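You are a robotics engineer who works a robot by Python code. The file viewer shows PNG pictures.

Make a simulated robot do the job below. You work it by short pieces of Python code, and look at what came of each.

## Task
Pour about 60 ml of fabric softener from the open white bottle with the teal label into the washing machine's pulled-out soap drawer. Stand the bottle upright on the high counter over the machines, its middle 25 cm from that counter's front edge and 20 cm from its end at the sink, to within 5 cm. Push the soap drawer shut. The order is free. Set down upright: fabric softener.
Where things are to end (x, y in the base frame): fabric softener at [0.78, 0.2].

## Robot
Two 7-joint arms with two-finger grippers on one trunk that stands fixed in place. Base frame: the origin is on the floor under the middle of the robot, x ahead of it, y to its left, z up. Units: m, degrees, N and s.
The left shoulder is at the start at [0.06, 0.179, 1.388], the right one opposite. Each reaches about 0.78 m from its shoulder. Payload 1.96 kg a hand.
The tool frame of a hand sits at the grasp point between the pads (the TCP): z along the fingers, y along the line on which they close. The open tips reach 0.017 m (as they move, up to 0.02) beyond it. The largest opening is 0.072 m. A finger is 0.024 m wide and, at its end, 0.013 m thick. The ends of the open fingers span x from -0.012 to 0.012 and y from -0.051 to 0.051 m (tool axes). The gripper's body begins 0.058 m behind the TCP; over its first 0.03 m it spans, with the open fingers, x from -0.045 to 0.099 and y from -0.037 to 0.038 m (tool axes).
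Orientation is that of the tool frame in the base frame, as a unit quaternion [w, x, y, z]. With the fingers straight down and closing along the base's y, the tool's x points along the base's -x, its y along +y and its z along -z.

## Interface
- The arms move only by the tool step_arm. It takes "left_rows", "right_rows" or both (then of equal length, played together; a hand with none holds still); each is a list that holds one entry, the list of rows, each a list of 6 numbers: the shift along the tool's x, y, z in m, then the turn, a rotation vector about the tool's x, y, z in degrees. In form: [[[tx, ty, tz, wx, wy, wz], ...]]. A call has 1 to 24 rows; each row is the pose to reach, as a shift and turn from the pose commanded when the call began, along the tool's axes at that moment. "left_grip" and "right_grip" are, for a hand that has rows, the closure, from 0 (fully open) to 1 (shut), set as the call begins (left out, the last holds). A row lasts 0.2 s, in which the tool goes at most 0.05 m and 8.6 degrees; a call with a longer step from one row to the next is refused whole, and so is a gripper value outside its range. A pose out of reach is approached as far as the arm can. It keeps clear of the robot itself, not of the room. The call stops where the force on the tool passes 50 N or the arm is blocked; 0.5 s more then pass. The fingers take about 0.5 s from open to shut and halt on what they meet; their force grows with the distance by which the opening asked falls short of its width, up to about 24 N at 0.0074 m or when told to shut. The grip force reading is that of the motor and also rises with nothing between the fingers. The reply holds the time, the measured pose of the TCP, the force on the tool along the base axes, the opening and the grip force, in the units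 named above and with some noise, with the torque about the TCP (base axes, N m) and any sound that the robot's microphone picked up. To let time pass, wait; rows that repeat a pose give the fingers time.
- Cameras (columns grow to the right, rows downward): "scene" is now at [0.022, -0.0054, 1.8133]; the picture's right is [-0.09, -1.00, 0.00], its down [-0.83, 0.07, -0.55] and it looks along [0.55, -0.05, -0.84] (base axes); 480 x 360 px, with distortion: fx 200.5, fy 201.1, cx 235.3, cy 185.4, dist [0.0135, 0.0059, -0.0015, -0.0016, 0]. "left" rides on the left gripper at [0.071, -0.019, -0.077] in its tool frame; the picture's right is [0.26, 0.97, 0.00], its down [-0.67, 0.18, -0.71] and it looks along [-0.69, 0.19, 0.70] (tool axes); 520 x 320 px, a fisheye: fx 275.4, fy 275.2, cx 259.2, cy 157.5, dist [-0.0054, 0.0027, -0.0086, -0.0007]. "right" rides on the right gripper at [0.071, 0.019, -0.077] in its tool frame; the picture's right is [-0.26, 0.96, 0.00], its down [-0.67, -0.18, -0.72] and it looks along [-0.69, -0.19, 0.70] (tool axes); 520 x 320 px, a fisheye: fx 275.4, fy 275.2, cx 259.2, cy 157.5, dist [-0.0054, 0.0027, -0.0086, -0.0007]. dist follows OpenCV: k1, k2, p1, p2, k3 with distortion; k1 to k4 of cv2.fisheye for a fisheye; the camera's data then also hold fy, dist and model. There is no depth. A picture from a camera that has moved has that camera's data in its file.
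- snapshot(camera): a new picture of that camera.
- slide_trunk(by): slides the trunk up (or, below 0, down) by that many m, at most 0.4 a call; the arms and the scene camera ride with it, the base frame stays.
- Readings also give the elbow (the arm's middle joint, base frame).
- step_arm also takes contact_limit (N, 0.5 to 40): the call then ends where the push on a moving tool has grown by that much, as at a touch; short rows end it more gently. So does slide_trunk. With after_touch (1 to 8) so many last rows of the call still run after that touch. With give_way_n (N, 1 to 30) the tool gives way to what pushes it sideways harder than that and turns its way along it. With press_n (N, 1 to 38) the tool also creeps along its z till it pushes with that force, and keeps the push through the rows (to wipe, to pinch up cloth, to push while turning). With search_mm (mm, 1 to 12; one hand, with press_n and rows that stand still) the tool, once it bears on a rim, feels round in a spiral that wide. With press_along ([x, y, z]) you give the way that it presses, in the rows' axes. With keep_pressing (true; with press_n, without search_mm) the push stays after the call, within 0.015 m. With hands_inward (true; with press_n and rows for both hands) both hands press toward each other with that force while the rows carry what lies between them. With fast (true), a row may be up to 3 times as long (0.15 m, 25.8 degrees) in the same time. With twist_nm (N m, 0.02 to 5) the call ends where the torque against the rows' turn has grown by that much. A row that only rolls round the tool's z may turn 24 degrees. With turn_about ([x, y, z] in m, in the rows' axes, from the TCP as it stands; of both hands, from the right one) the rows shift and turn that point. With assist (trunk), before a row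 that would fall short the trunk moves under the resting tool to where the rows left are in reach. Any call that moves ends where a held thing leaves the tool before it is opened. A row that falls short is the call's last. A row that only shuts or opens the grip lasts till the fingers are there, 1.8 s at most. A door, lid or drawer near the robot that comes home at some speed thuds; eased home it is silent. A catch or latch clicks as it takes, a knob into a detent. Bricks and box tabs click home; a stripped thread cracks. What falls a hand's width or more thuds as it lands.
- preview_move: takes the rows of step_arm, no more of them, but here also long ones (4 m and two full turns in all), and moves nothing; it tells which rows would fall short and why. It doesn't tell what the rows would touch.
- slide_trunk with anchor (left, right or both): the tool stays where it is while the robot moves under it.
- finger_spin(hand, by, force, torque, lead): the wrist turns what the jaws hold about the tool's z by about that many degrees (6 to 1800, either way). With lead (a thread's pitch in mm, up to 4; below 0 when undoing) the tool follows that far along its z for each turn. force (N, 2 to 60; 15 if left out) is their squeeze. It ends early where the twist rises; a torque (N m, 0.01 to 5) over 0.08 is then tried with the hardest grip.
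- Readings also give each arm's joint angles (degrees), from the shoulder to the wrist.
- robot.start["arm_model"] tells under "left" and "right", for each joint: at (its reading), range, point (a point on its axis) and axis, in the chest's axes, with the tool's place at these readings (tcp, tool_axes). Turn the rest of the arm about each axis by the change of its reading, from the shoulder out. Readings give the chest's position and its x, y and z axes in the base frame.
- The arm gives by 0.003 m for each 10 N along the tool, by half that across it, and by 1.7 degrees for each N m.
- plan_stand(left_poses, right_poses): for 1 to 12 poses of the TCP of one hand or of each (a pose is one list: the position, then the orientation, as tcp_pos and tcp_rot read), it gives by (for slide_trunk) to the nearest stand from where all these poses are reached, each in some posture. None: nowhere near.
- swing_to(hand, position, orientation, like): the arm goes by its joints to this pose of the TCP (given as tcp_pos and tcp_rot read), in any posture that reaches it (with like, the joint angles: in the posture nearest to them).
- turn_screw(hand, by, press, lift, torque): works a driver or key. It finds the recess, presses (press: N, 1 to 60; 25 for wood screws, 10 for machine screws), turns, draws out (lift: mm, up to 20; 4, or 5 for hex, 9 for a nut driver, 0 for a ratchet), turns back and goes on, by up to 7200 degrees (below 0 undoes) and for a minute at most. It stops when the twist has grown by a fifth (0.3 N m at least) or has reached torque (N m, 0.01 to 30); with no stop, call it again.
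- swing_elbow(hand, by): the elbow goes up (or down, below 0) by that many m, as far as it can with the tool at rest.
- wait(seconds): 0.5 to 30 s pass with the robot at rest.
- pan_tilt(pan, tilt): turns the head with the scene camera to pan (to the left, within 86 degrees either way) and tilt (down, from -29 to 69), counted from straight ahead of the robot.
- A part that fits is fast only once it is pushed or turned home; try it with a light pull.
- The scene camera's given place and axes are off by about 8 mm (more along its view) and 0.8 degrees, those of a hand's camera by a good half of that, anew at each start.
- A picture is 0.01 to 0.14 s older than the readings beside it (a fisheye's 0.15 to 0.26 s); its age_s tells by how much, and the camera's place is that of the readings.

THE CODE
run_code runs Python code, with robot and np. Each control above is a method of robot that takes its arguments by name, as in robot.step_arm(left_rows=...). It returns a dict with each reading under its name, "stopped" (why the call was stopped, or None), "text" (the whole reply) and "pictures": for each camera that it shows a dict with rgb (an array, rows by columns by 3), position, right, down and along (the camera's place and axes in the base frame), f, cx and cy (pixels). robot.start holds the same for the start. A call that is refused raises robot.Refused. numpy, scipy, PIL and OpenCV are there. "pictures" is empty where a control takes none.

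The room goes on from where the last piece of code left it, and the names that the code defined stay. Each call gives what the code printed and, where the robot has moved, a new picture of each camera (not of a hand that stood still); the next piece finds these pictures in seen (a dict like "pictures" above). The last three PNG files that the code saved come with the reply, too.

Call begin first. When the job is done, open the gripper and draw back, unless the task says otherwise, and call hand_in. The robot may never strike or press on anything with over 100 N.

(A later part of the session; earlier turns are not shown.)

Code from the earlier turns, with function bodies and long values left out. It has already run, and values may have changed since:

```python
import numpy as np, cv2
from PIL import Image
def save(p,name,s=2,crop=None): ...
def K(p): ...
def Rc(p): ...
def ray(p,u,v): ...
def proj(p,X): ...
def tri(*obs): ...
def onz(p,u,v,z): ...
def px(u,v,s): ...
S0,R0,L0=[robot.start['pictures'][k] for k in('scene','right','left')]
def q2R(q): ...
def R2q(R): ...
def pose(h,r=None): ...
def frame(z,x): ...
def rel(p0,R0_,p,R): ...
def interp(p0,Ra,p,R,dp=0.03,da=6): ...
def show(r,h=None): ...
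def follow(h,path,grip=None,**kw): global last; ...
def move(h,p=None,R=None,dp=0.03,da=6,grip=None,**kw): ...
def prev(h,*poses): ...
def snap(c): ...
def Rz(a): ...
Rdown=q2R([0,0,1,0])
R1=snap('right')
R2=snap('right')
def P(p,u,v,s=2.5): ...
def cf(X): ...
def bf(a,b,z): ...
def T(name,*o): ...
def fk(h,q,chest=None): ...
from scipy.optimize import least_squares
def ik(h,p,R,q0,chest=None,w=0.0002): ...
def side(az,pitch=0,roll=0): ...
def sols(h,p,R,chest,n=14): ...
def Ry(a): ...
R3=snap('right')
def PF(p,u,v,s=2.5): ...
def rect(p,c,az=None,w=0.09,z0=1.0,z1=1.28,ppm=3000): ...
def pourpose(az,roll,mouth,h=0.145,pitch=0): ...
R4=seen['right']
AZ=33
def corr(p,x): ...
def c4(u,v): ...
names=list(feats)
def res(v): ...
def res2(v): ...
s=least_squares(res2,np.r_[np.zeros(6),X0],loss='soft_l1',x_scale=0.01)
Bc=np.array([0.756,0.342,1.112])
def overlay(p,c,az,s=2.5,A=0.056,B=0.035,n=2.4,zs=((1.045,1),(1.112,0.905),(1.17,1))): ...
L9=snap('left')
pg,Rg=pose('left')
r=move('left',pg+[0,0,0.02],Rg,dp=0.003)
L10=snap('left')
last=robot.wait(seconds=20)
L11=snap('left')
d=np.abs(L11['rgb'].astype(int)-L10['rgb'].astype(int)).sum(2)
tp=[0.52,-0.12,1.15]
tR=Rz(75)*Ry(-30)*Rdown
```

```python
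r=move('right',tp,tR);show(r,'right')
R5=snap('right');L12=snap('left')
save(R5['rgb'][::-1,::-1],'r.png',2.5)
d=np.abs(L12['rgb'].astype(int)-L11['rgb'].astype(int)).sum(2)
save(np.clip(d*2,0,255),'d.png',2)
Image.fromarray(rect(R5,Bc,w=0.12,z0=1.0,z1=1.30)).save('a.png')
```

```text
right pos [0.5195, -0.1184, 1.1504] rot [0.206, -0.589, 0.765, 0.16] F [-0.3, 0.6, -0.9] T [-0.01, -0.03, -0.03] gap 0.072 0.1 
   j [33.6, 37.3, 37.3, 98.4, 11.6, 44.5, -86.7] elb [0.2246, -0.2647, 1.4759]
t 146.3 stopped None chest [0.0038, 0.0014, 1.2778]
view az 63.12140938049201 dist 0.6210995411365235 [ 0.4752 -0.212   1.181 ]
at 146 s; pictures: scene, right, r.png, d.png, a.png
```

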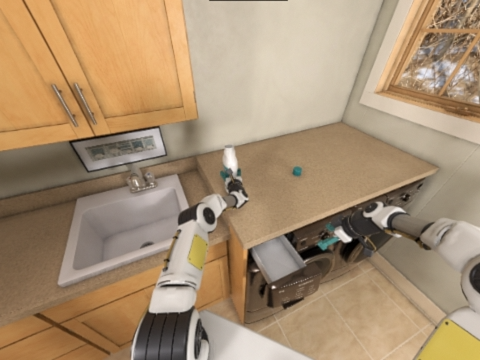

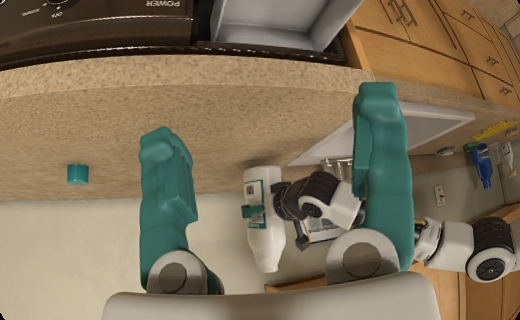

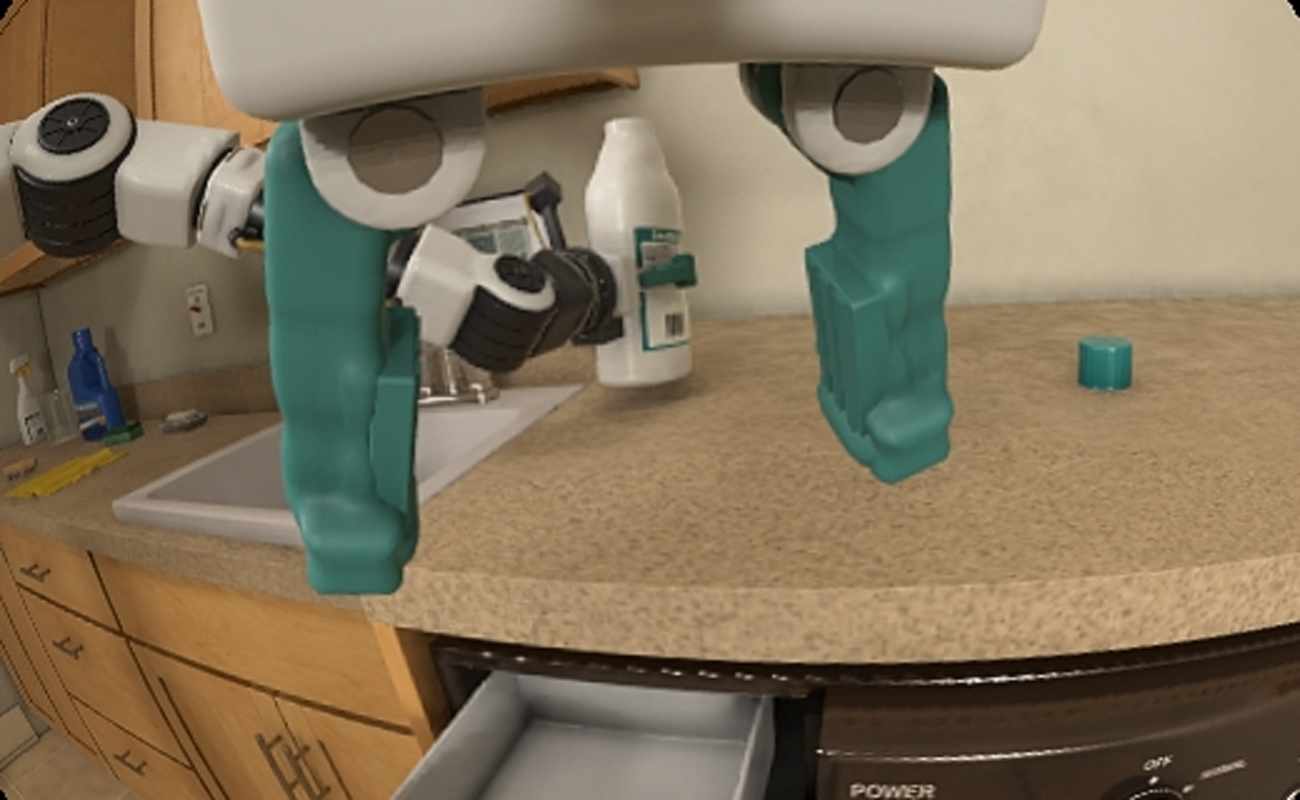

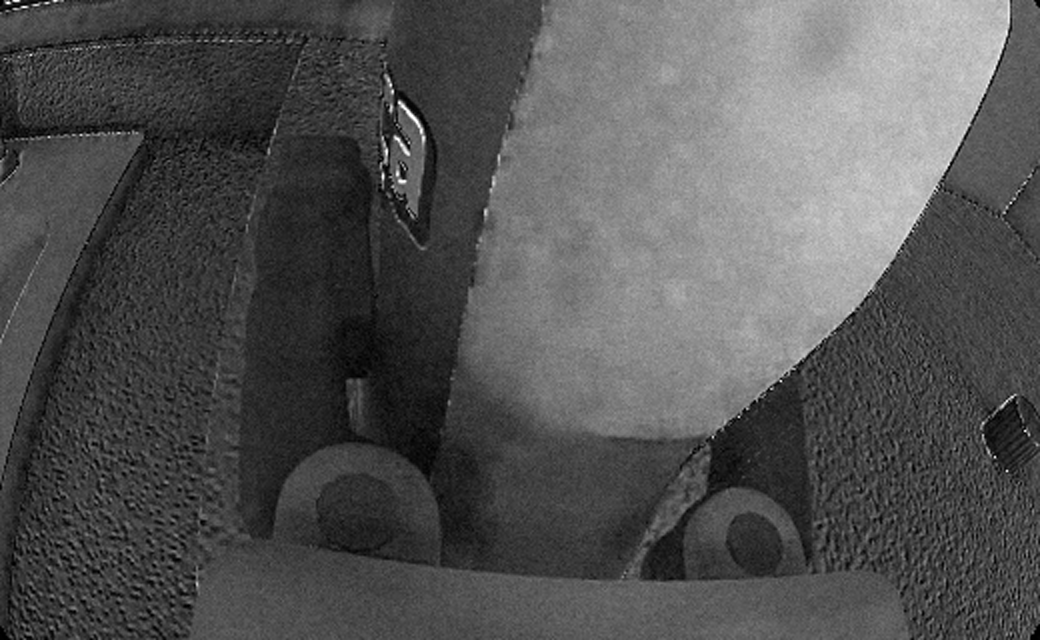

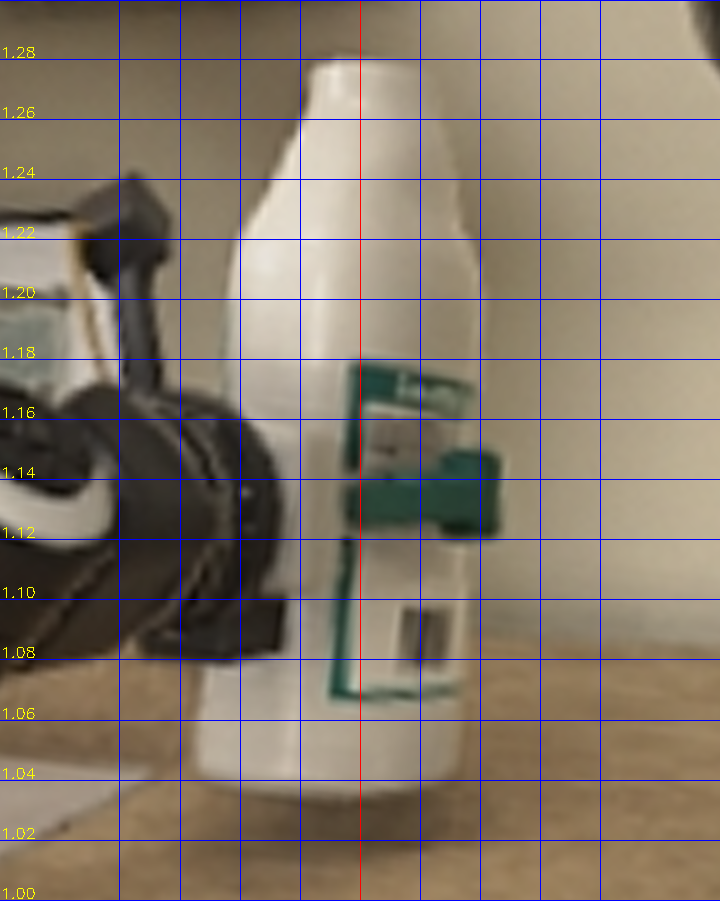

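```python
# volume model
zs=np.array([0,0.008,0.03,0.06,0.088,0.12,0.15,0.168,0.19,0.215,0.232])
As=np.array([0.048,0.055,0.056,0.055,0.050,0.054,0.056,0.054,0.040,0.022,0.020])-0.001
Bs=np.array([0.028,0.034,0.035,0.034,0.0315,0.034,0.035,0.034,0.028,0.022,0.020])-0.001
g=np.mgrid[-0.06:0.06:0.0012,-0.036:0.036:0.0008,0:0.232:0.0015].reshape(3,-1)
nn=np.interp(g[2],[0.168,0.215],[2.4,2])
ins=(abs(g[0])/np.interp(g[2],zs,As))**nn+(abs(g[1])/np.interp(g[2],zs,Bs))**nn<1
G=g[:,ins];dvv=0.0012*0.0008*0.0015*1e6;print('total',G.shape[1]*dvv)
for th in (60,65,70,74,76,78,79,80,81,82,83,84,86):
    t=np.radians(th);h=G[2]*np.cos(t)-G[1]*np.sin(t);print(th,round((h<0.232*np.cos(t)-0.019*np.sin(t)).sum()*dvv))
for cz in (1.278,1.33,1.38):
    ch=np.array([0.003,0.001,cz]);print('cz',cz)
    q=np.array(last['left_joint angles'],float)
    for p,R in ((bf(0.0,0.1,1.19),side(33)),(bf(-0.02,-0.11,1.19),side(44,8,20)),(bf(-0.01,-0.11,1.10),side(44,15,55)),(bf(0,-0.105,1.0),side(44,15,80))):
        q,e,ea=ik('left',p,R,q,ch);print(q.round(0),round(e,4),round(ea,1),fk('left',q,ch)[2][[3,5]].round(2).tolist())
    q,e,ea=ik('right',np.array([0.56,-0.16,1.10]),Rz(120)*Rdown,last['right_joint angles'],ch);print('R',q.round(0),e,ea)
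```

```text
total 1158.2208
60 1068
65 1025
70 962
74 884
76 825
78 747
79 702
80 656
81 607
82 558
83 509
84 460
86 363
cz 1.278
[ 36.  48.  45. 127.  25. -92. 145.] 0.0 0.0 [[0.25, 0.29, 1.44], [0.37, 0.14, 1.19]]
[   5.   43.   54.  138.   78. -113.  142.] 0.0 0.0 [[0.26, 0.17, 1.46], [0.24, -0.02, 1.22]]
[  -3.   56.   43.  131.   73. -108.  115.] 0.0 0.0 [[0.3, 0.14, 1.41], [0.25, -0.03, 1.15]]
[ -12.   74.   30.  116.   67. -104.   96.] 0.0 0.0 [[0.32, 0.11, 1.32], [0.26, -0.03, 1.05]]
R [  -2.   46.    0.   80.   -0.   53. -118.] 0.002237386756540927 1.4129864036192523
cz 1.33
[ 33.  59.  40. 122.  19. -97. 147.] 0.0 0.0 [[0.28, 0.29, 1.45], [0.37, 0.14, 1.19]]
[  -3.   52.   43.  135.   75. -113.  150.] 0.0 0.0 [[0.29, 0.14, 1.48], [0.24, -0.02, 1.22]]
[ -10.   65.   34.  125.   71. -105.  120.] 0.0 0.0 [[0.31, 0.12, 1.42], [0.25, -0.03, 1.15]]
[ -18.   82.   24.  107.   67. -100.   98.] 0.0 0.0 [[0.32, 0.08, 1.34], [0.26, -0.03, 1.05]]
R [  12.   56.   21.   77.  -22.   52. -105.] 6.331882082775706e-06 0.002048874638287791
cz 1.38
[  31.   69.   36.  117.   14. -100.  149.] 0.0 0.0 [[0.3, 0.29, 1.45], [0.37, 0.14, 1.19]]
[  -8.   61.   36.  129.   72. -113.  155.] 0.0 0.0 [[0.31, 0.12, 1.49], [0.24, -0.02, 1.22]]
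[ -14.   73.   28.  118.   69. -103.  123.] 0.0 0.0 [[0.32, 0.1, 1.43], [0.25, -0.03, 1.15]]
[-22.  91.  21.  97.  67. -97.  99.] 0.0 0.0 [[0.31, 0.07, 1.34], [0.26, -0.03, 1.05]]
R [  10.   62.   18.   74.  -22.   47. -105.] 7.056642299894563e-06 0.0020121135451942112
at 146 s; pictures: none, as the robot has not moved
```

```python
r=move('right',[0.50,-0.22,1.13],Rz(110)*Ry(-8)*Rdown);show(r,'right')
r=move('left',pg+[-0.02,-0.013,0.06],side(33),dp=0.012);show(r,'left')
prev('left',(bf(0.0,0.1,1.18),side(33)),(bf(-0.04,-0.08,1.16),side(36,8)))
r=move('left',bf(0.0,0.1,1.18),side(33),dp=0.018);show(r,'left')
last=robot.slide_trunk(by=0.06);show(last)
```

```text
off by 0.02778938646318056 11.031059195292057
right pos [0.5066, -0.1938, 1.1365] rot [-0.09, 0.766, -0.632, -0.081] F [-0.4, 0.0, -0.3] T [0.01, -0.01, 0.03] gap 0.072 0.1 
   j [29.5, 36.6, 28.2, 94.0, -3.2, 54.6, -105.0] elb [0.2293, -0.2559, 1.4757]
t 148.1 stopped None chest [0.004, 0.0013, 1.2774]
left pos [0.734, 0.3283, 1.1738] rot [-0.199, 0.676, 0.203, 0.68] F [0.5, -0.1, -6.5] T [0.02, 0.01, -0.02] gap 0.0699 24.0 
   j [26.3, 71.6, 36.8, 67.2, 19.1, -58.2, 133.6] elb [0.3062, 0.2774, 1.335]
t 149.4 stopped None chest [0.0036, 0.0013, 1.2773]
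every row is in reach
left pos [0.5286, 0.2411, 1.1813] rot [-0.198, 0.678, 0.202, 0.678] F [-0.4, -0.7, -6.7] T [0.0, 0.03, -0.01] gap 0.0699 24.2 
   j [35.3, 49.2, 43.7, 126.7, 24.9, -93.0, 146.4] elb [0.2559, 0.2847, 1.4379]
t 152.5 stopped None chest [0.004, 0.0001, 1.2774]
left pos [0.5319, 0.2401, 1.2408] rot [-0.203, 0.679, 0.2, 0.677] F [0.1, -0.7, -5.1] T [-0.01, 0.01, -0.04] gap 0.0699 23.4 
   j [35.2, 48.5, 43.5, 126.8, 25.3, -92.6, 146.2] elb [0.2554, 0.2831, 1.4938]
right pos [0.5068, -0.1946, 1.1955] rot [-0.09, 0.765, -0.632, -0.081] F [-0.2, -0.3, -0.1] T [-0.01, -0.04, 0.02] gap 0.072 0.0 
   j [27.8, 36.2, 26.1, 93.6, -1.6, 55.0, -106.0] elb [0.23, -0.2502, 1.5321]
t 153.8 stopped None chest [0.0044, 0.0005, 1.3366]
at 154 s; pictures: scene, right, left
```

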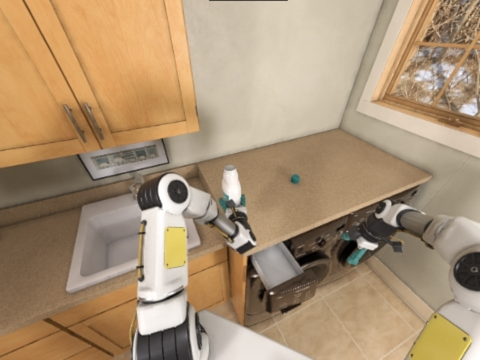

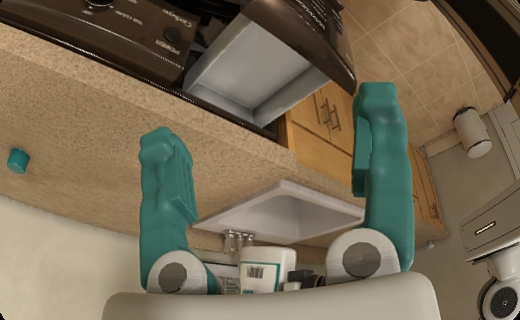

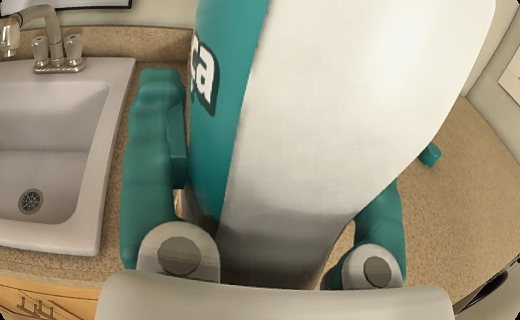

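```python
tp=np.array([0.565,-0.135,1.065]);tR=Rz(130)*Ry(-3)*Rdown
q,e,ea=ik('right',tp,tR,[12,56,21,77,-22,45,-115]);print(q,e,ea,cf(tp))
q0=np.array(last['right_joint angles'])
for s_ in np.linspace(0,1,5): print(cf(fk('right',q0+(q-q0)*s_)[0]))
last=robot.swing_to(hand='right',position=tp.tolist(),orientation=R2q(tR),like=[float(a) for a in q]);show(last,'right')
R6=snap('right');save(R6['rgb'][::-1,::-1],'r.png',2.5)
prev('left',(bf(-0.05,0.0,1.20),side(30,5)),(bf(-0.05,-0.10,1.14),side(36,12,15)),(bf(-0.03,-0.11,1.08),side(44,15,45)),(bf(0,-0.105,1.0),side(44,15,80)))
```

```text
[   8.7578   63.7399   21.0218   70.2045  -21.2075   51.6891 -114.9597] 2.3860485529966465e-06 0.0008566570479847976 [ 0.2874 -0.1465  1.065 ]
[ 0.286  -0.2309  1.1997]
[ 0.292  -0.2079  1.1703]
[ 0.2943 -0.1858  1.1376]
[ 0.2927 -0.1651  1.1022]
[ 0.2874 -0.1465  1.065 ]
right pos [0.5649, -0.1353, 1.0644] rot [-0.009, 0.907, -0.421, -0.024] F [-0.4, 0.1, 0.1] T [0.02, 0.0, 0.0] gap 0.072 0.1 
   j [8.9, 62.9, 20.9, 71.0, -20.9, 51.6, -115.3] elb [0.3114, -0.2031, 1.4289]
t 155.1 stopped None chest [0.0039, 0.0009, 1.3366]
every row is in reach
at 155 s; pictures: scene, right, left, r.png
```

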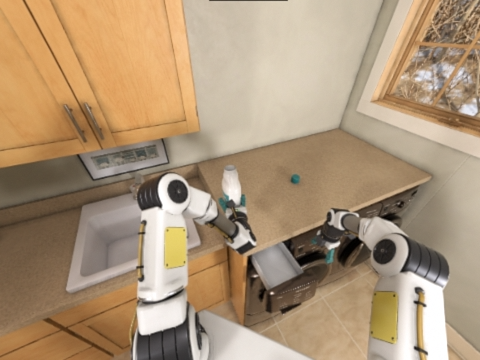

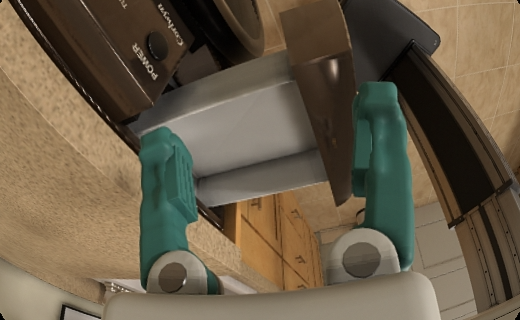

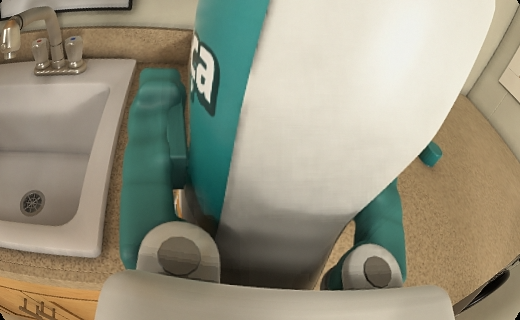

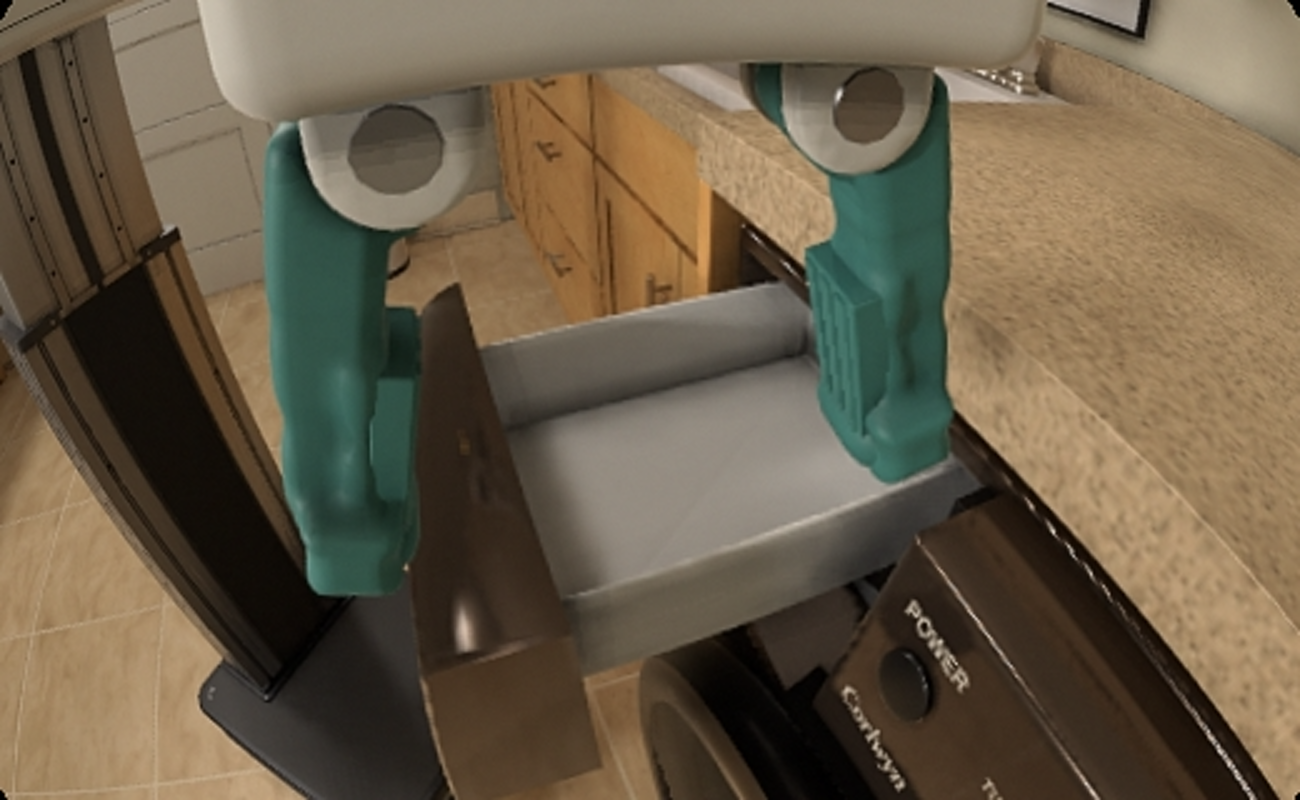

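```python
XL=dict(zip(names,s.x[6:].reshape(-1,3)))
fr=dict(
 corner=[P(R0,1115,42),P(R2,737,533),PF(R6,698,112),PF(R5,360,567)],
 pbl=[P(R1,901,174),PF(R6,458,283)],
 pbr=[P(R1,497,229),P(R2,574,76),P(R0,680,166),PF(R6,570,634)],
 pfr=[P(R1,478,155),P(R0,622,132),PF(R6,428,675)],
 button=[P(R0,766,241),P(R2,408,154),P(R1,502,331),PF(R6,903,684)],
 mpc=[P(R0,812,250),P(R2,430,239),P(R1,548,378),PF(R6,919,540),PF(R5,817,752)],
 tbl=[P(R1,820,358),P(R2,622,385),P(R0,1008,88),PF(R6,803,354),PF(R5,530,718)],
 cap=[P(R2,15,460),PF(R5,1105,363),(R4,56.5,124)],
 sinkb=[PF(R3,594,557),PF(R5,583,385)],
 mouth=[PF(R3,671,238),(R4,228,255)],
)
nr=list(fr)
X0r=np.concatenate([tri(*fr[n])[0] for n in nr])
def resr(v):
    x=v[:6];X=v[6:].reshape(-1,3);r=[x[:3]/0.003,x[3:]/np.radians(0.5)]
    for i,n in enumerate(nr):
        for p,u,w in fr[n]: r.append((proj(corr(p,x),X[i])[0]-[u,w])/1.0)
        if n in XL: r.append((X[i]-XL[n])/0.003)
    return np.concatenate(r)
sr=least_squares(resr,np.r_[np.zeros(6),X0r],loss='soft_l1',x_scale=0.01)
xR=sr.x[:6];print(xR[:3],np.degrees(xR[3:]),np.sqrt(np.mean(sr.fun**2)))
for n,X in zip(nr,sr.x[6:].reshape(-1,3)): print(n,X,cf(X))
print(sr.fun.round(1))
def cR(o): return (corr(o[0],xR),o[1],o[2])
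# rim lines: intersect planes
def line(o1a,o1b,o2a,o2b):
    pl=[]
    for a,b in((o1a,o1b),(o2a,o2b)):
        o,d1=ray(*cR(a));_,d2=ray(*cR(b));n=np.cross(d1,d2);pl.append((o,n/np.linalg.norm(n)))
    for a in (o1a,o1b):
        o,d=ray(*cR(a));t=((pl[1][0]-o)@pl[1][1])/(d@pl[1][1]);print('  ',cf(o+t*d))
print('left rim');line(PF(R6,482,347),PF(R6,778,283),P(R1,836,185),P(R1,838,385))
print('right rim');line(PF(R6,567,598),PF(R6,900,480),P(R1,558,225),P(R1,612,405))
print('counter edge');line(PF(R6,960,300),PF(R6,1298,630),P(R1,500,490),P(R1,880,450))
```

```text
[-0.0041 -0.0007 -0.0015] [-0.0763  0.0445 -0.2131] 1.0351637246277428
corner [0.4594 0.1666 1.0179] [ 0.0019 -0.0028  1.0179]
pbl [0.3664 0.0408 0.9488] [ 0.0224 -0.158   0.9488]
pbr [ 0.532  -0.1206  0.9513] [ 0.2537 -0.1591  0.9513]
pfr [ 0.4981 -0.1532  0.947 ] [ 0.2519 -0.206   0.947 ]
button [ 0.6409 -0.0716  0.9061] [ 0.2979 -0.0481  0.9061]
mpc [ 0.6269 -0.0354  0.9469] [ 0.2627 -0.0318  0.9469]
tbl [0.5391 0.1552 0.8804] [0.0672 0.0443 0.8804]
cap [1.0158 0.0338 1.0422] [0.4944 0.2882 1.0422]
sinkb [0.8501 0.7702 0.9463] [-0.1363  0.7027  0.9463]
mouth [0.7557 0.34   1.2591] [0.0946 0.3277 1.2591]
[-1.4 -0.2 -0.5 -0.2  0.1 -0.4 -0.2  1.5  0.8 -0.  -1.9 -0.1  2.8 -0.5 -0.4 -2.1 -0.8  1.1  1.3  0.  -0.8 -0.3 -0.2  0.1  0.2  0.1  0.3  0.2 -0.5
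  0.  -0.1 -0.  -0.2  0.9  1.  -0.1  0.4  0.2 -0.2 -0.2  1.3 -0.4  0.1 -0.5 -0.   0.4  0.3  0.3 -1.2 -0.1 -1.8 -0.9  0.8 -0.6  0.4 -2.8 -1.   4.5
 -0.8  0.3 -0.3 -0.6  0.2  0.3  1.8  0.5  0.3 -1.  -0.1  0.8  0.3 -1.1 -0.3 -0.  -0.1 -0.   0.8 -1.2 -0.9  3.1  0.3 -1.1  0.1]
left rim
   [ 0.0553 -0.1547  0.9238]
   [0.0564 0.0252 0.9232]
right rim
   [ 0.2258 -0.1541  0.9287]
   [ 0.2274 -0.0118  0.9348]
counter edge
   [0.1956 0.0283 0.9955]
   [ 0.3728 -0.0684  1.0675]
at 155 s; pictures: none, as the robot has not moved
```

```python
def path(h,wps,dp=0.015,da=3):
    p0,Ra=pose(h);out=[]
    for p,R in wps:
        out+=interp(p0,Ra,np.array(p,float),R,dp,da);p0,Ra=np.array(p,float),R
    return out
r=follow('left',path('left',[(bf(-0.05,0.0,1.20),side(30,5)),(bf(-0.05,-0.10,1.14),side(36,12,15))]));show(r,'left')
r=follow('left',path('left',[(bf(-0.01,-0.11,1.06),side(44,15,45))]));show(r,'left');print(cf(pose('left')[0]))
R7=snap('right');save(R7['rgb'][::-1,::-1],'r.png',2.5)
```

```text
left pos [0.3557, 0.1303, 1.1397] rot [-0.269, 0.764, 0.144, 0.568] F [0.4, -0.1, -5.7] T [-0.04, -0.07, 0.03] gap 0.0699 24.0 
   j [-0.7, 61.2, 36.3, 140.4, 60.4, -112.8, 162.6] elb [0.3124, 0.1583, 1.447]
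t 159.4 stopped None chest [0.0034, -0.0019, 1.339]
left pos [0.3762, 0.0982, 1.06] rot [-0.427, 0.792, -0.005, 0.435] F [0.2, -0.7, -6.1] T [-0.11, -0.12, 0.03] gap 0.0699 23.5 
   j [-15.6, 72.0, 27.2, 118.9, 70.5, -102.4, 134.4] elb [0.3146, 0.0922, 1.3936]
t 161.8 stopped None chest [0.0037, -0.0023, 1.3388]
[-0.0104 -0.1099  1.06  ]
at 162 s; pictures: scene, left, r.png
```

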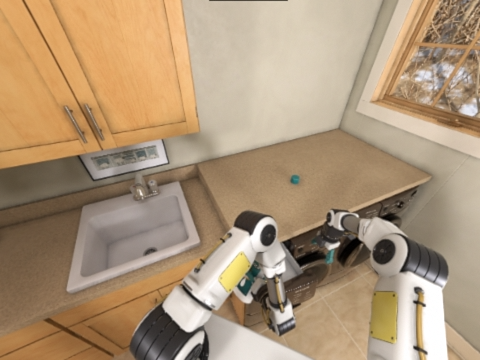

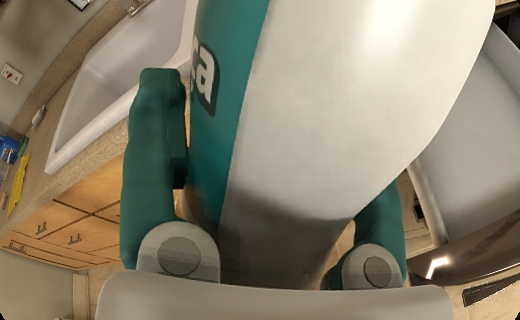

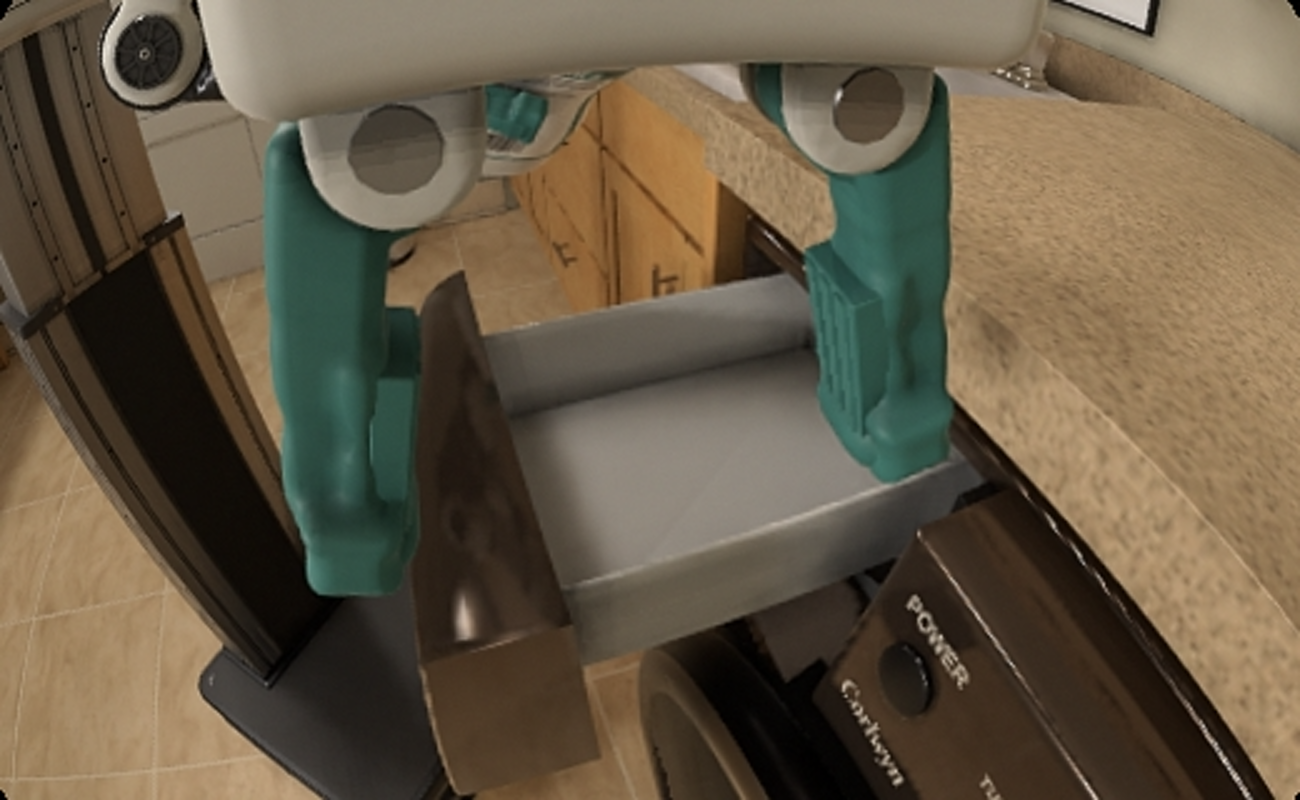

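```python
PT=bf(0.0,-0.103,0.995)
r=follow('left',path('left',[(PT,side(44,15,55))],dp=0.008,da=1.5),contact_limit=6);show(r,'left');print(cf(pose('left')[0]))
last=robot.wait(seconds=30);print(last['left_mean force'])
R8=snap('right');save(R8['rgb'][::-1,::-1],'r.png',2.5)
```

```text
left pos [0.3899, 0.0972, 0.996] rot [-0.463, 0.792, -0.078, 0.392] F [0.2, 0.3, -5.6] T [-0.1, -0.12, -0.01] gap 0.0699 24.4 
   j [-19.3, 83.5, 22.4, 105.5, 67.8, -98.4, 123.8] elb [0.314, 0.0788, 1.3391]
t 164.8 stopped None chest [0.0037, -0.0023, 1.3388]
[ 0.0001 -0.1011  0.996 ]
[0.03, -0.01, -6.02]
at 195 s; pictures: scene, left, r.png
```

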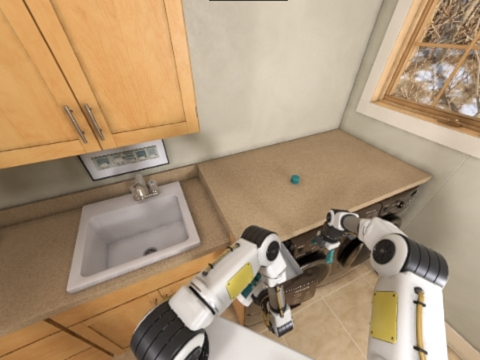

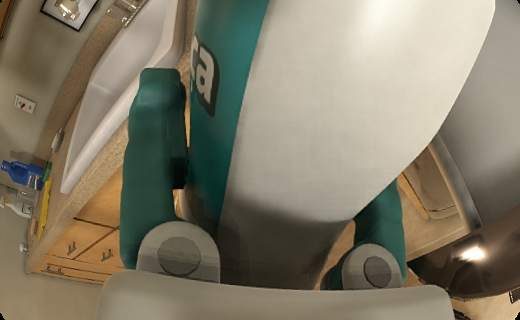

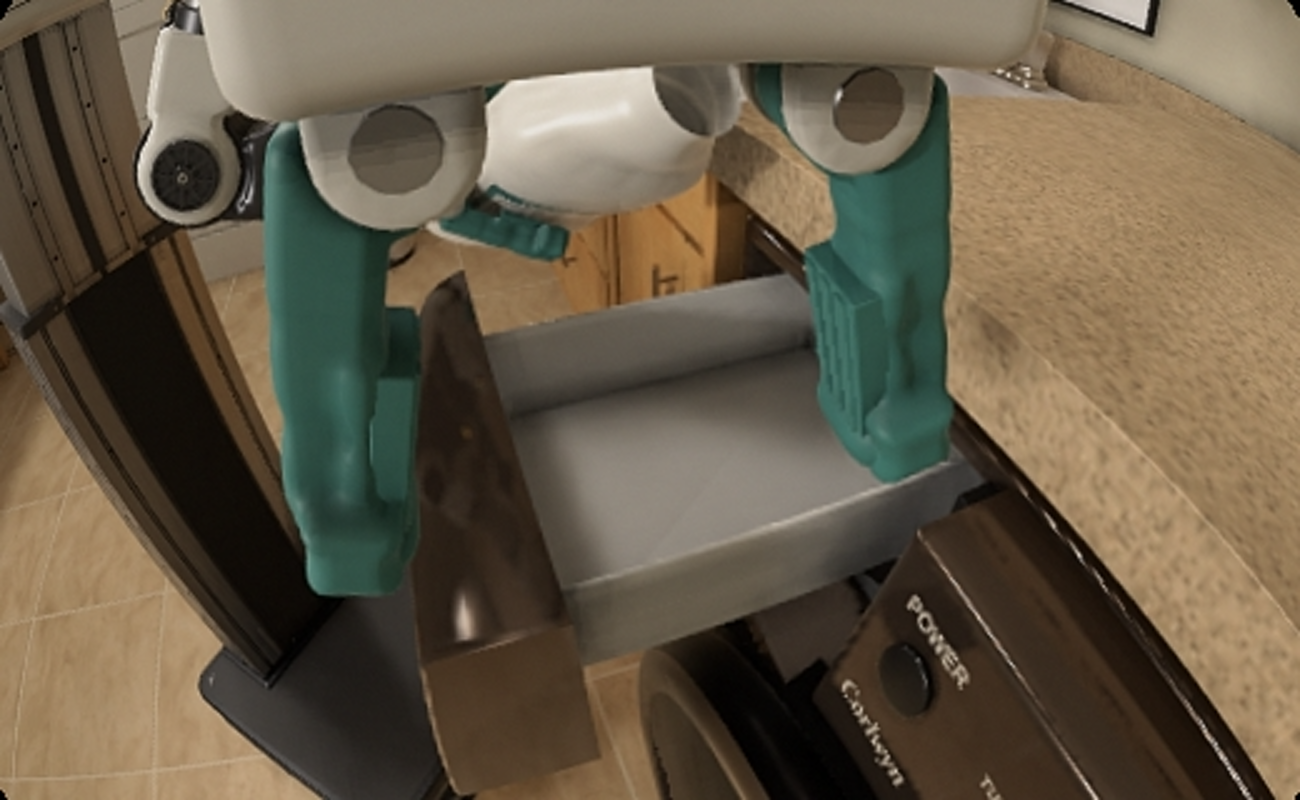

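```python
def tilt():
    p,R=pose('left');return np.degrees(np.arccos(R.apply([1,0,0])[2]))
def roll_rows(d,step=0.5):
    n=int(max(1,np.ceil(abs(d)/step)));return [[0,0,0,0,0,d*i/n] for i in range(1,n+1)]
def roll(d,step=0.5):
    global last
    last=robot.step_arm(left_rows=[roll_rows(d,step)])
    if last['stopped']: print('STOP',last['stopped'])
roll(9,0.75);show(last,'left');print(tilt())
R9=snap('right');save(R9['rgb'][::-1,::-1],'r.png',2.5)
W0=[-6.02]
for i in range(2):
    last=robot.wait(seconds=30);print(last['left_mean force']);W0.append(last['left_mean force'][2])
```

```text
left pos [0.3894, 0.0974, 0.9964] rot [-0.492, 0.783, -0.141, 0.355] F [0.0, -0.2, -6.2] T [-0.13, -0.07, -0.03] gap 0.0699 24.1 
   j [-20.2, 83.1, 21.6, 105.7, 68.4, -97.7, 115.3] elb [0.3075, 0.073, 1.3385]
t 198.2 stopped None chest [0.0036, -0.0023, 1.3388]
65.37076535652363
[-0.01, 0.0, -5.95]
[-0.01, 0.06, -5.97]
at 258 s; pictures: scene, left, r.png
```

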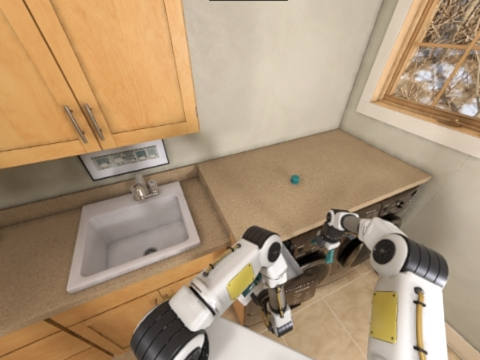

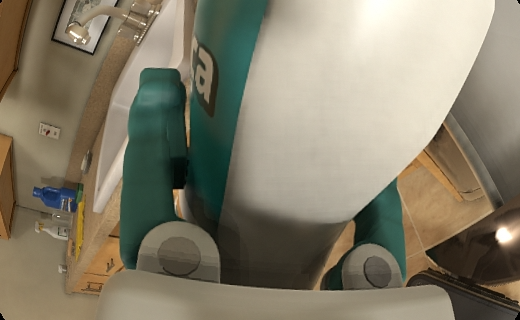

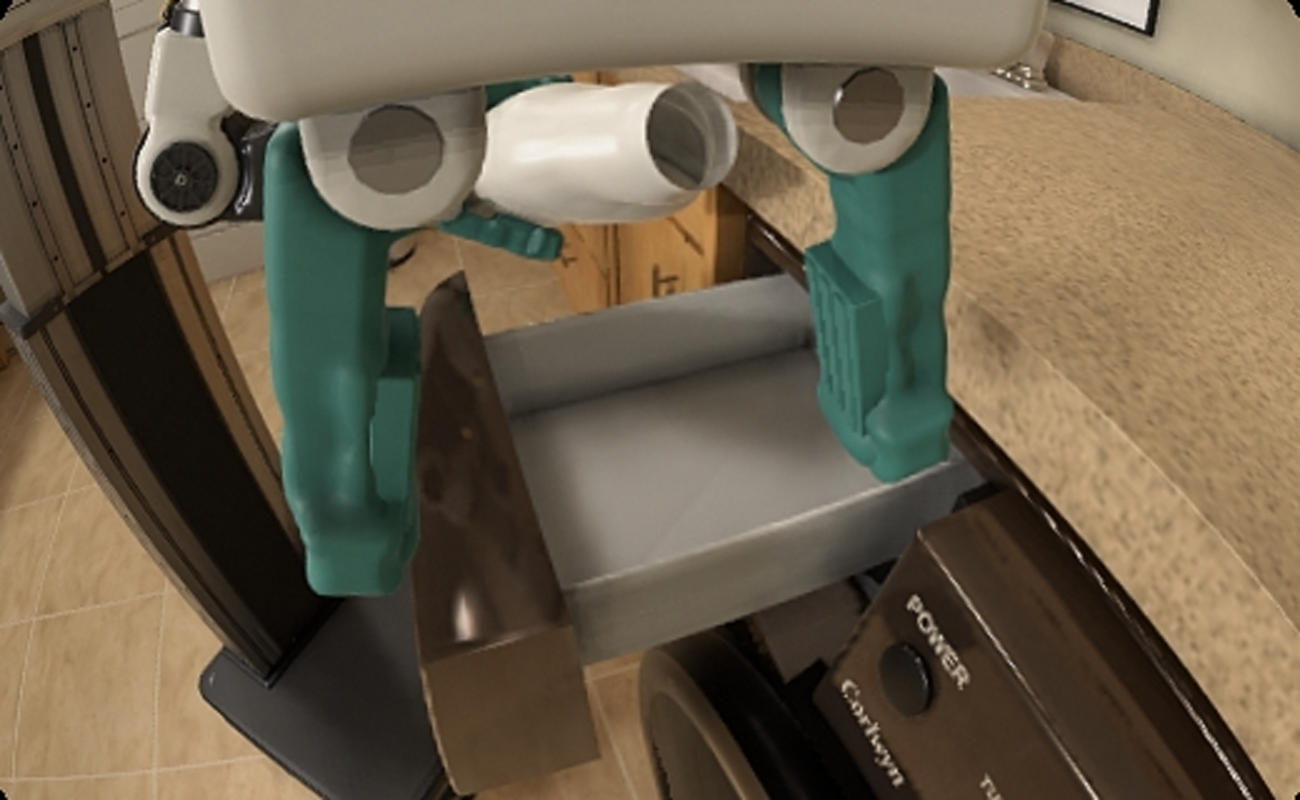

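```python
p,R=pose('left')
o,d=ray(*cR(PF(R9,692,137)))
for t in np.arange(0.2,0.31,0.01):
    X=o+t*d;print(round(t,2),R.inv().apply(X-p),cf(X))
def crop(pic,s=3):
    im=np.asarray(pic['rgb']).astype(np.uint8)[::-1,::-1][20:250,185:345]
    return cv2.resize(im,None,fx=s,fy=s,interpolation=cv2.INTER_CUBIC)
def lab(im,t):
    im=im.copy();cv2.putText(im,t,(5,im.shape[0]-10),0,0.7,(255,255,0),2);return im
ref=snap('right')
def change(pic,ref):
    a=np.asarray(pic['rgb'],float)[::-1,::-1][150:215,225:320];b=np.asarray(ref['rgb'],float)[::-1,::-1][150:215,225:320]
    a=cv2.GaussianBlur(a,(0,0),0.8);b=cv2.GaussianBlur(b,(0,0),0.8)
    d=a/a.mean((0,1))-b/b.mean((0,1));d=d-cv2.GaussianBlur(d,(0,0),12)
    return round(float(np.abs(d).max()),3)
ims=[]
for i in range(4):
    roll(2.0);last=robot.wait(seconds=1.0);pic=snap('right');c=change(pic,ref)
    print(round(tilt(),2),c,last['left_mean force'],last['left_wrist_torque']);ims.append(lab(crop(pic,2.5),'%.1f'%tilt()))
    if c>0.1: roll(-5,1.5);print('back');break
Image.fromarray(np.hstack(ims)).save('a.png')
```

```text
0.2 [ 0.2065  0.0119 -0.0068] [ 0.1914 -0.0938  1.0739]
0.21 [ 0.1976  0.0101 -0.0025] [ 0.1828 -0.09    1.0706]
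0.22 [0.1888 0.0084 0.0018] [ 0.1741 -0.0861  1.0673]
0.23 [0.1799 0.0066 0.0061] [ 0.1655 -0.0822  1.0641]
0.24 [0.1711 0.0048 0.0104] [ 0.1569 -0.0783  1.0608]
0.25 [0.1622 0.003  0.0147] [ 0.1483 -0.0745  1.0575]
0.26 [0.1534 0.0012 0.019 ] [ 0.1397 -0.0706  1.0542]
0.27 [ 0.1446 -0.0006  0.0233] [ 0.131  -0.0667  1.051 ]
0.28 [ 0.1357 -0.0024  0.0276] [ 0.1224 -0.0628  1.0477]
0.29 [ 0.1269 -0.0042  0.0319] [ 0.1138 -0.059   1.0444]
0.3 [ 0.118  -0.006   0.0363] [ 0.1052 -0.0551  1.0412]
67.09 0.051 [0.09, -0.01, -5.98] [-0.14, -0.09, -0.02]
68.91 0.079 [-0.04, -0.18, -5.8] [-0.11, -0.07, -0.07]
71.02 0.088 [0.18, 0.08, -6.04] [-0.12, -0.1, -0.01]
72.99 0.129 [-0.2, -0.3, -5.88] [-0.1, -0.05, 0.01]
back
at 268 s; pictures: scene, a.png
```

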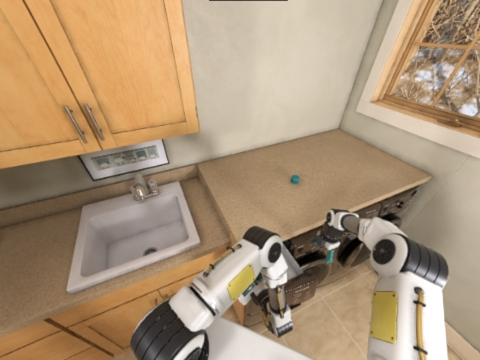

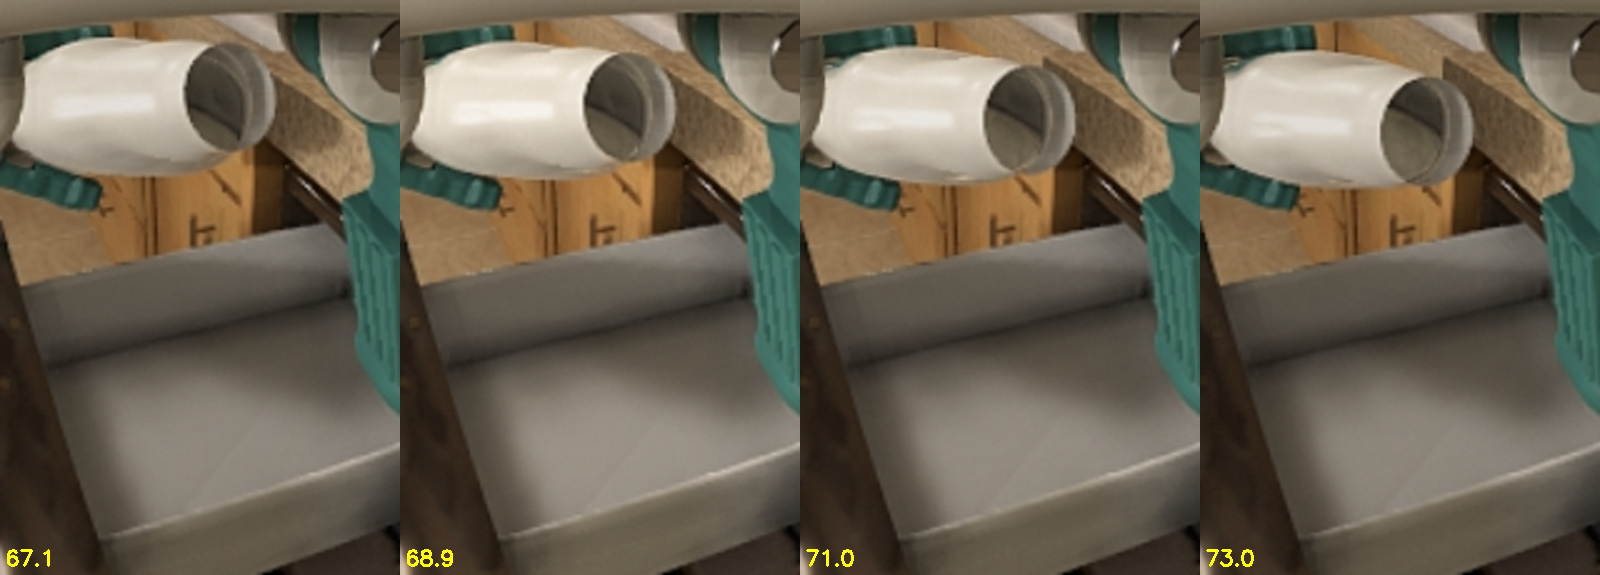

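```python
roll(73-tilt(),0.7);last=robot.wait(seconds=0.7);ref=snap('right');ims=[]
for i in range(5):
    roll(0.8,0.4);last=robot.wait(seconds=1.0);pic=snap('right');c=change(pic,ref);ref=pic
    print(round(tilt(),2),c,last['left_mean force'],last['left_wrist_torque']);ims.append(lab(crop(pic,2),'%.1f'%tilt()))
    if c>0.08: roll(-4,1.5);print('back');break
Image.fromarray(np.hstack(ims)).save('a.png')
```

```text
73.54 0.038 [0.08, -0.05, -6.2] [-0.1, -0.06, 0.02]
74.18 0.046 [-0.2, -0.17, -5.86] [-0.1, -0.01, -0.01]
74.92 0.039 [-0.22, -0.12, -5.8] [-0.09, -0.05, 0.02]
75.74 0.032 [0.05, 0.17, -5.83] [-0.09, -0.03, 0.0]
76.39 0.03 [-0.03, 0.06, -6.14] [-0.11, -0.03, -0.03]
at 279 s; pictures: scene, left, a.png
```

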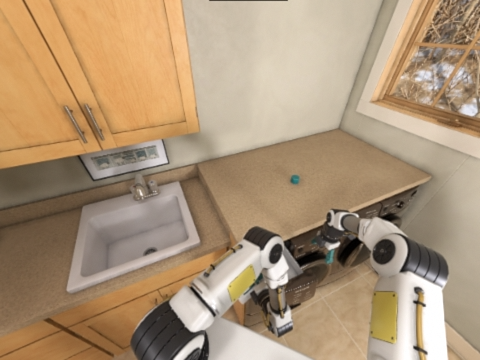

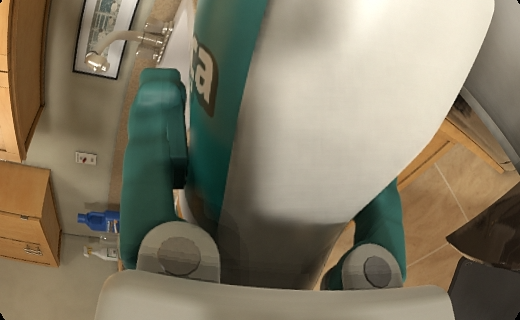

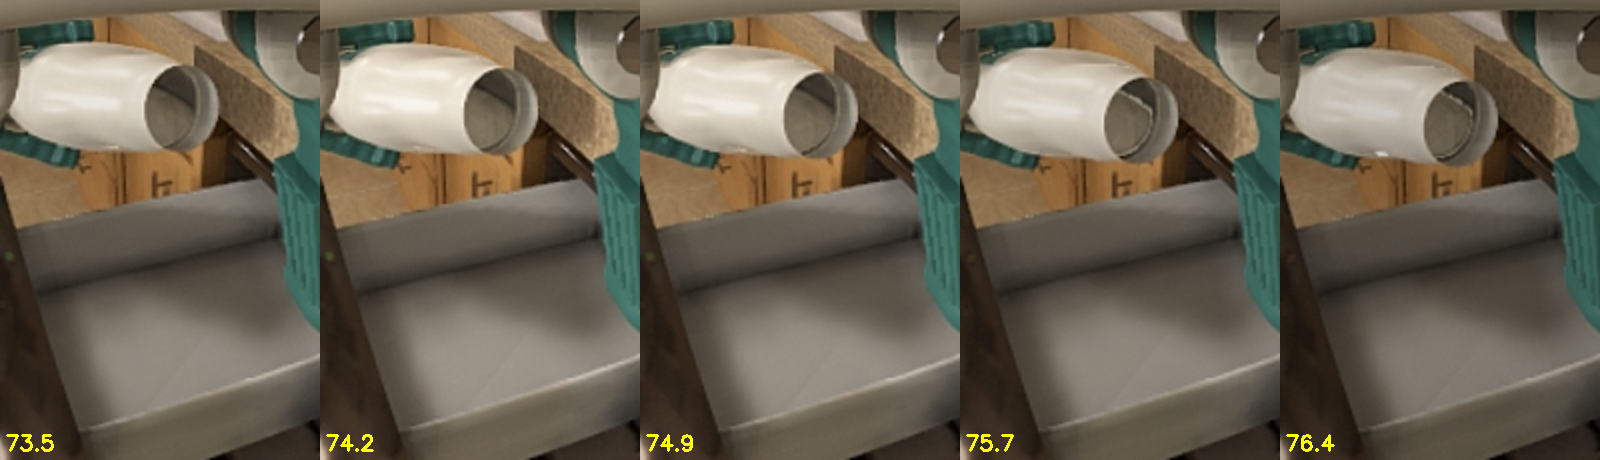

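```python
def seek(n,step=0.5,w=1.2,thr=0.075):
    global last
    ref=snap('right');ims=[]
    for i in range(n):
        roll(step,0.3);last=robot.wait(seconds=w);pic=snap('right');c=change(pic,ref);ref=pic
        print(last['t'],round(tilt(),2),c,last['left_mean force'],last['left_wrist_torque']);ims.append(lab(crop(pic,2),'%.1f'%tilt()))
        if c>thr: roll(-4,1.5);print('back');break
    Image.fromarray(np.hstack(ims)).save('a.png');save(pic['rgb'][::-1,::-1],'r.png',6,(200,20,330,140))
seek(4)
```

```text
280.3 77.15 0.035 [-0.24, 0.37, -5.63] [-0.12, -0.02, -0.01]
282.3 77.67 0.05 [-0.17, -0.25, -5.95] [-0.1, -0.03, -0.02]
284.1 78.23 0.026 [0.07, -0.13, -6.21] [-0.11, 0.04, 0.02]
285.8 78.55 0.025 [-0.1, -0.08, -6.08] [-0.07, -0.01, 0.0]
at 286 s; pictures: scene, a.png, r.png
```

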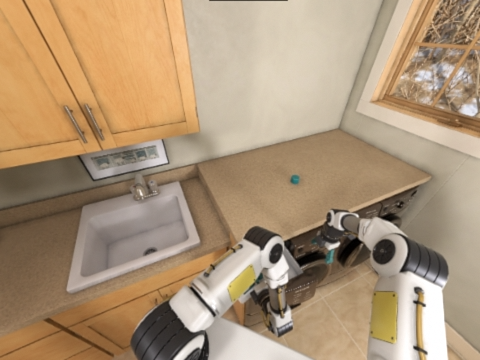

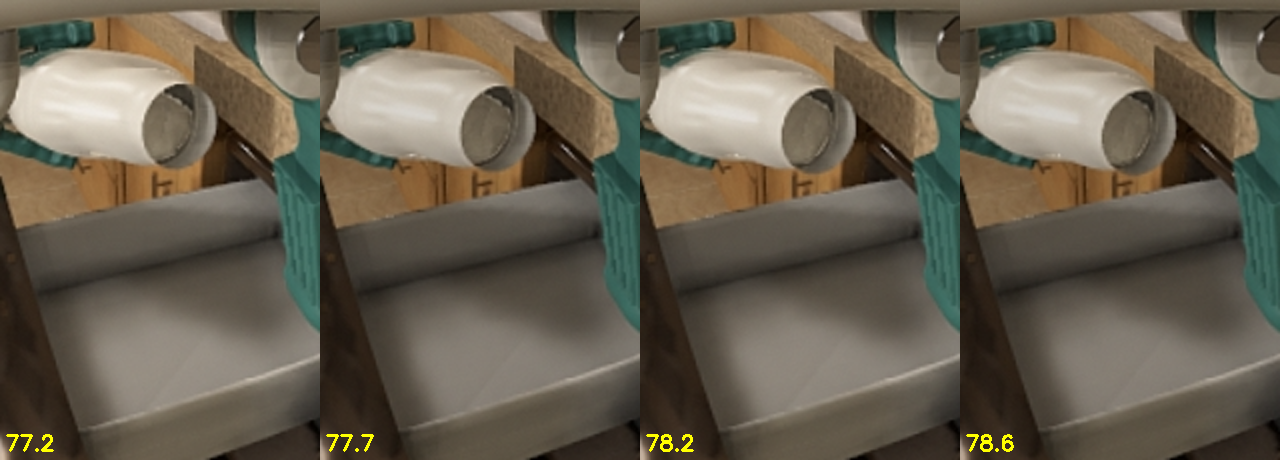

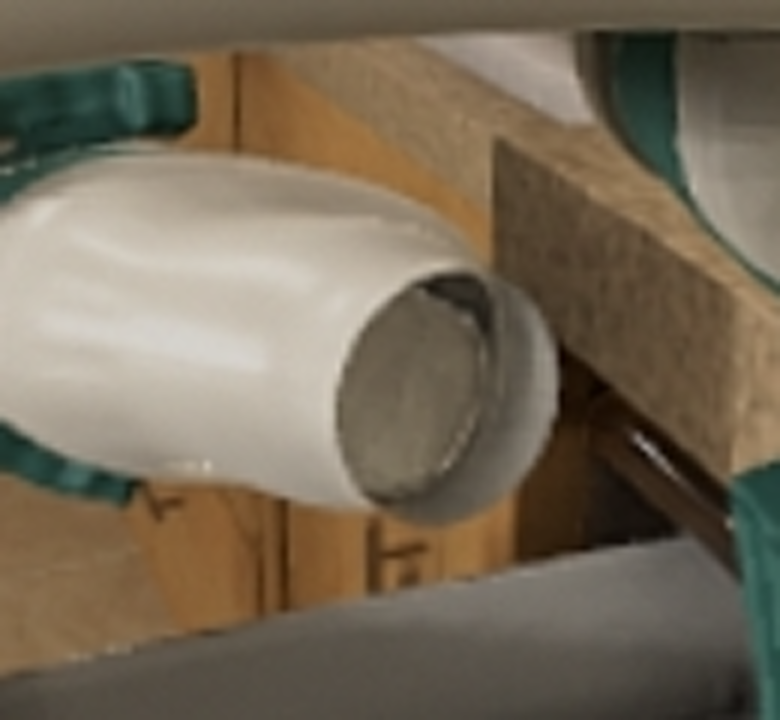

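```python
seek(4,0.45,1.3,0.065)
```

```text
287.7 79.1 0.025 [-0.04, -0.1, -5.98] [-0.09, 0.05, -0.01]
289.6 79.41 0.038 [0.12, 0.01, -5.99] [-0.09, -0.01, 0.02]
291.5 79.83 0.034 [-0.09, -0.08, -6.0] [-0.03, -0.03, -0.01]
293.3 80.29 0.036 [-0.17, 0.1, -6.0] [-0.09, 0.01, -0.01]
at 293 s; pictures: scene, a.png, r.png
```

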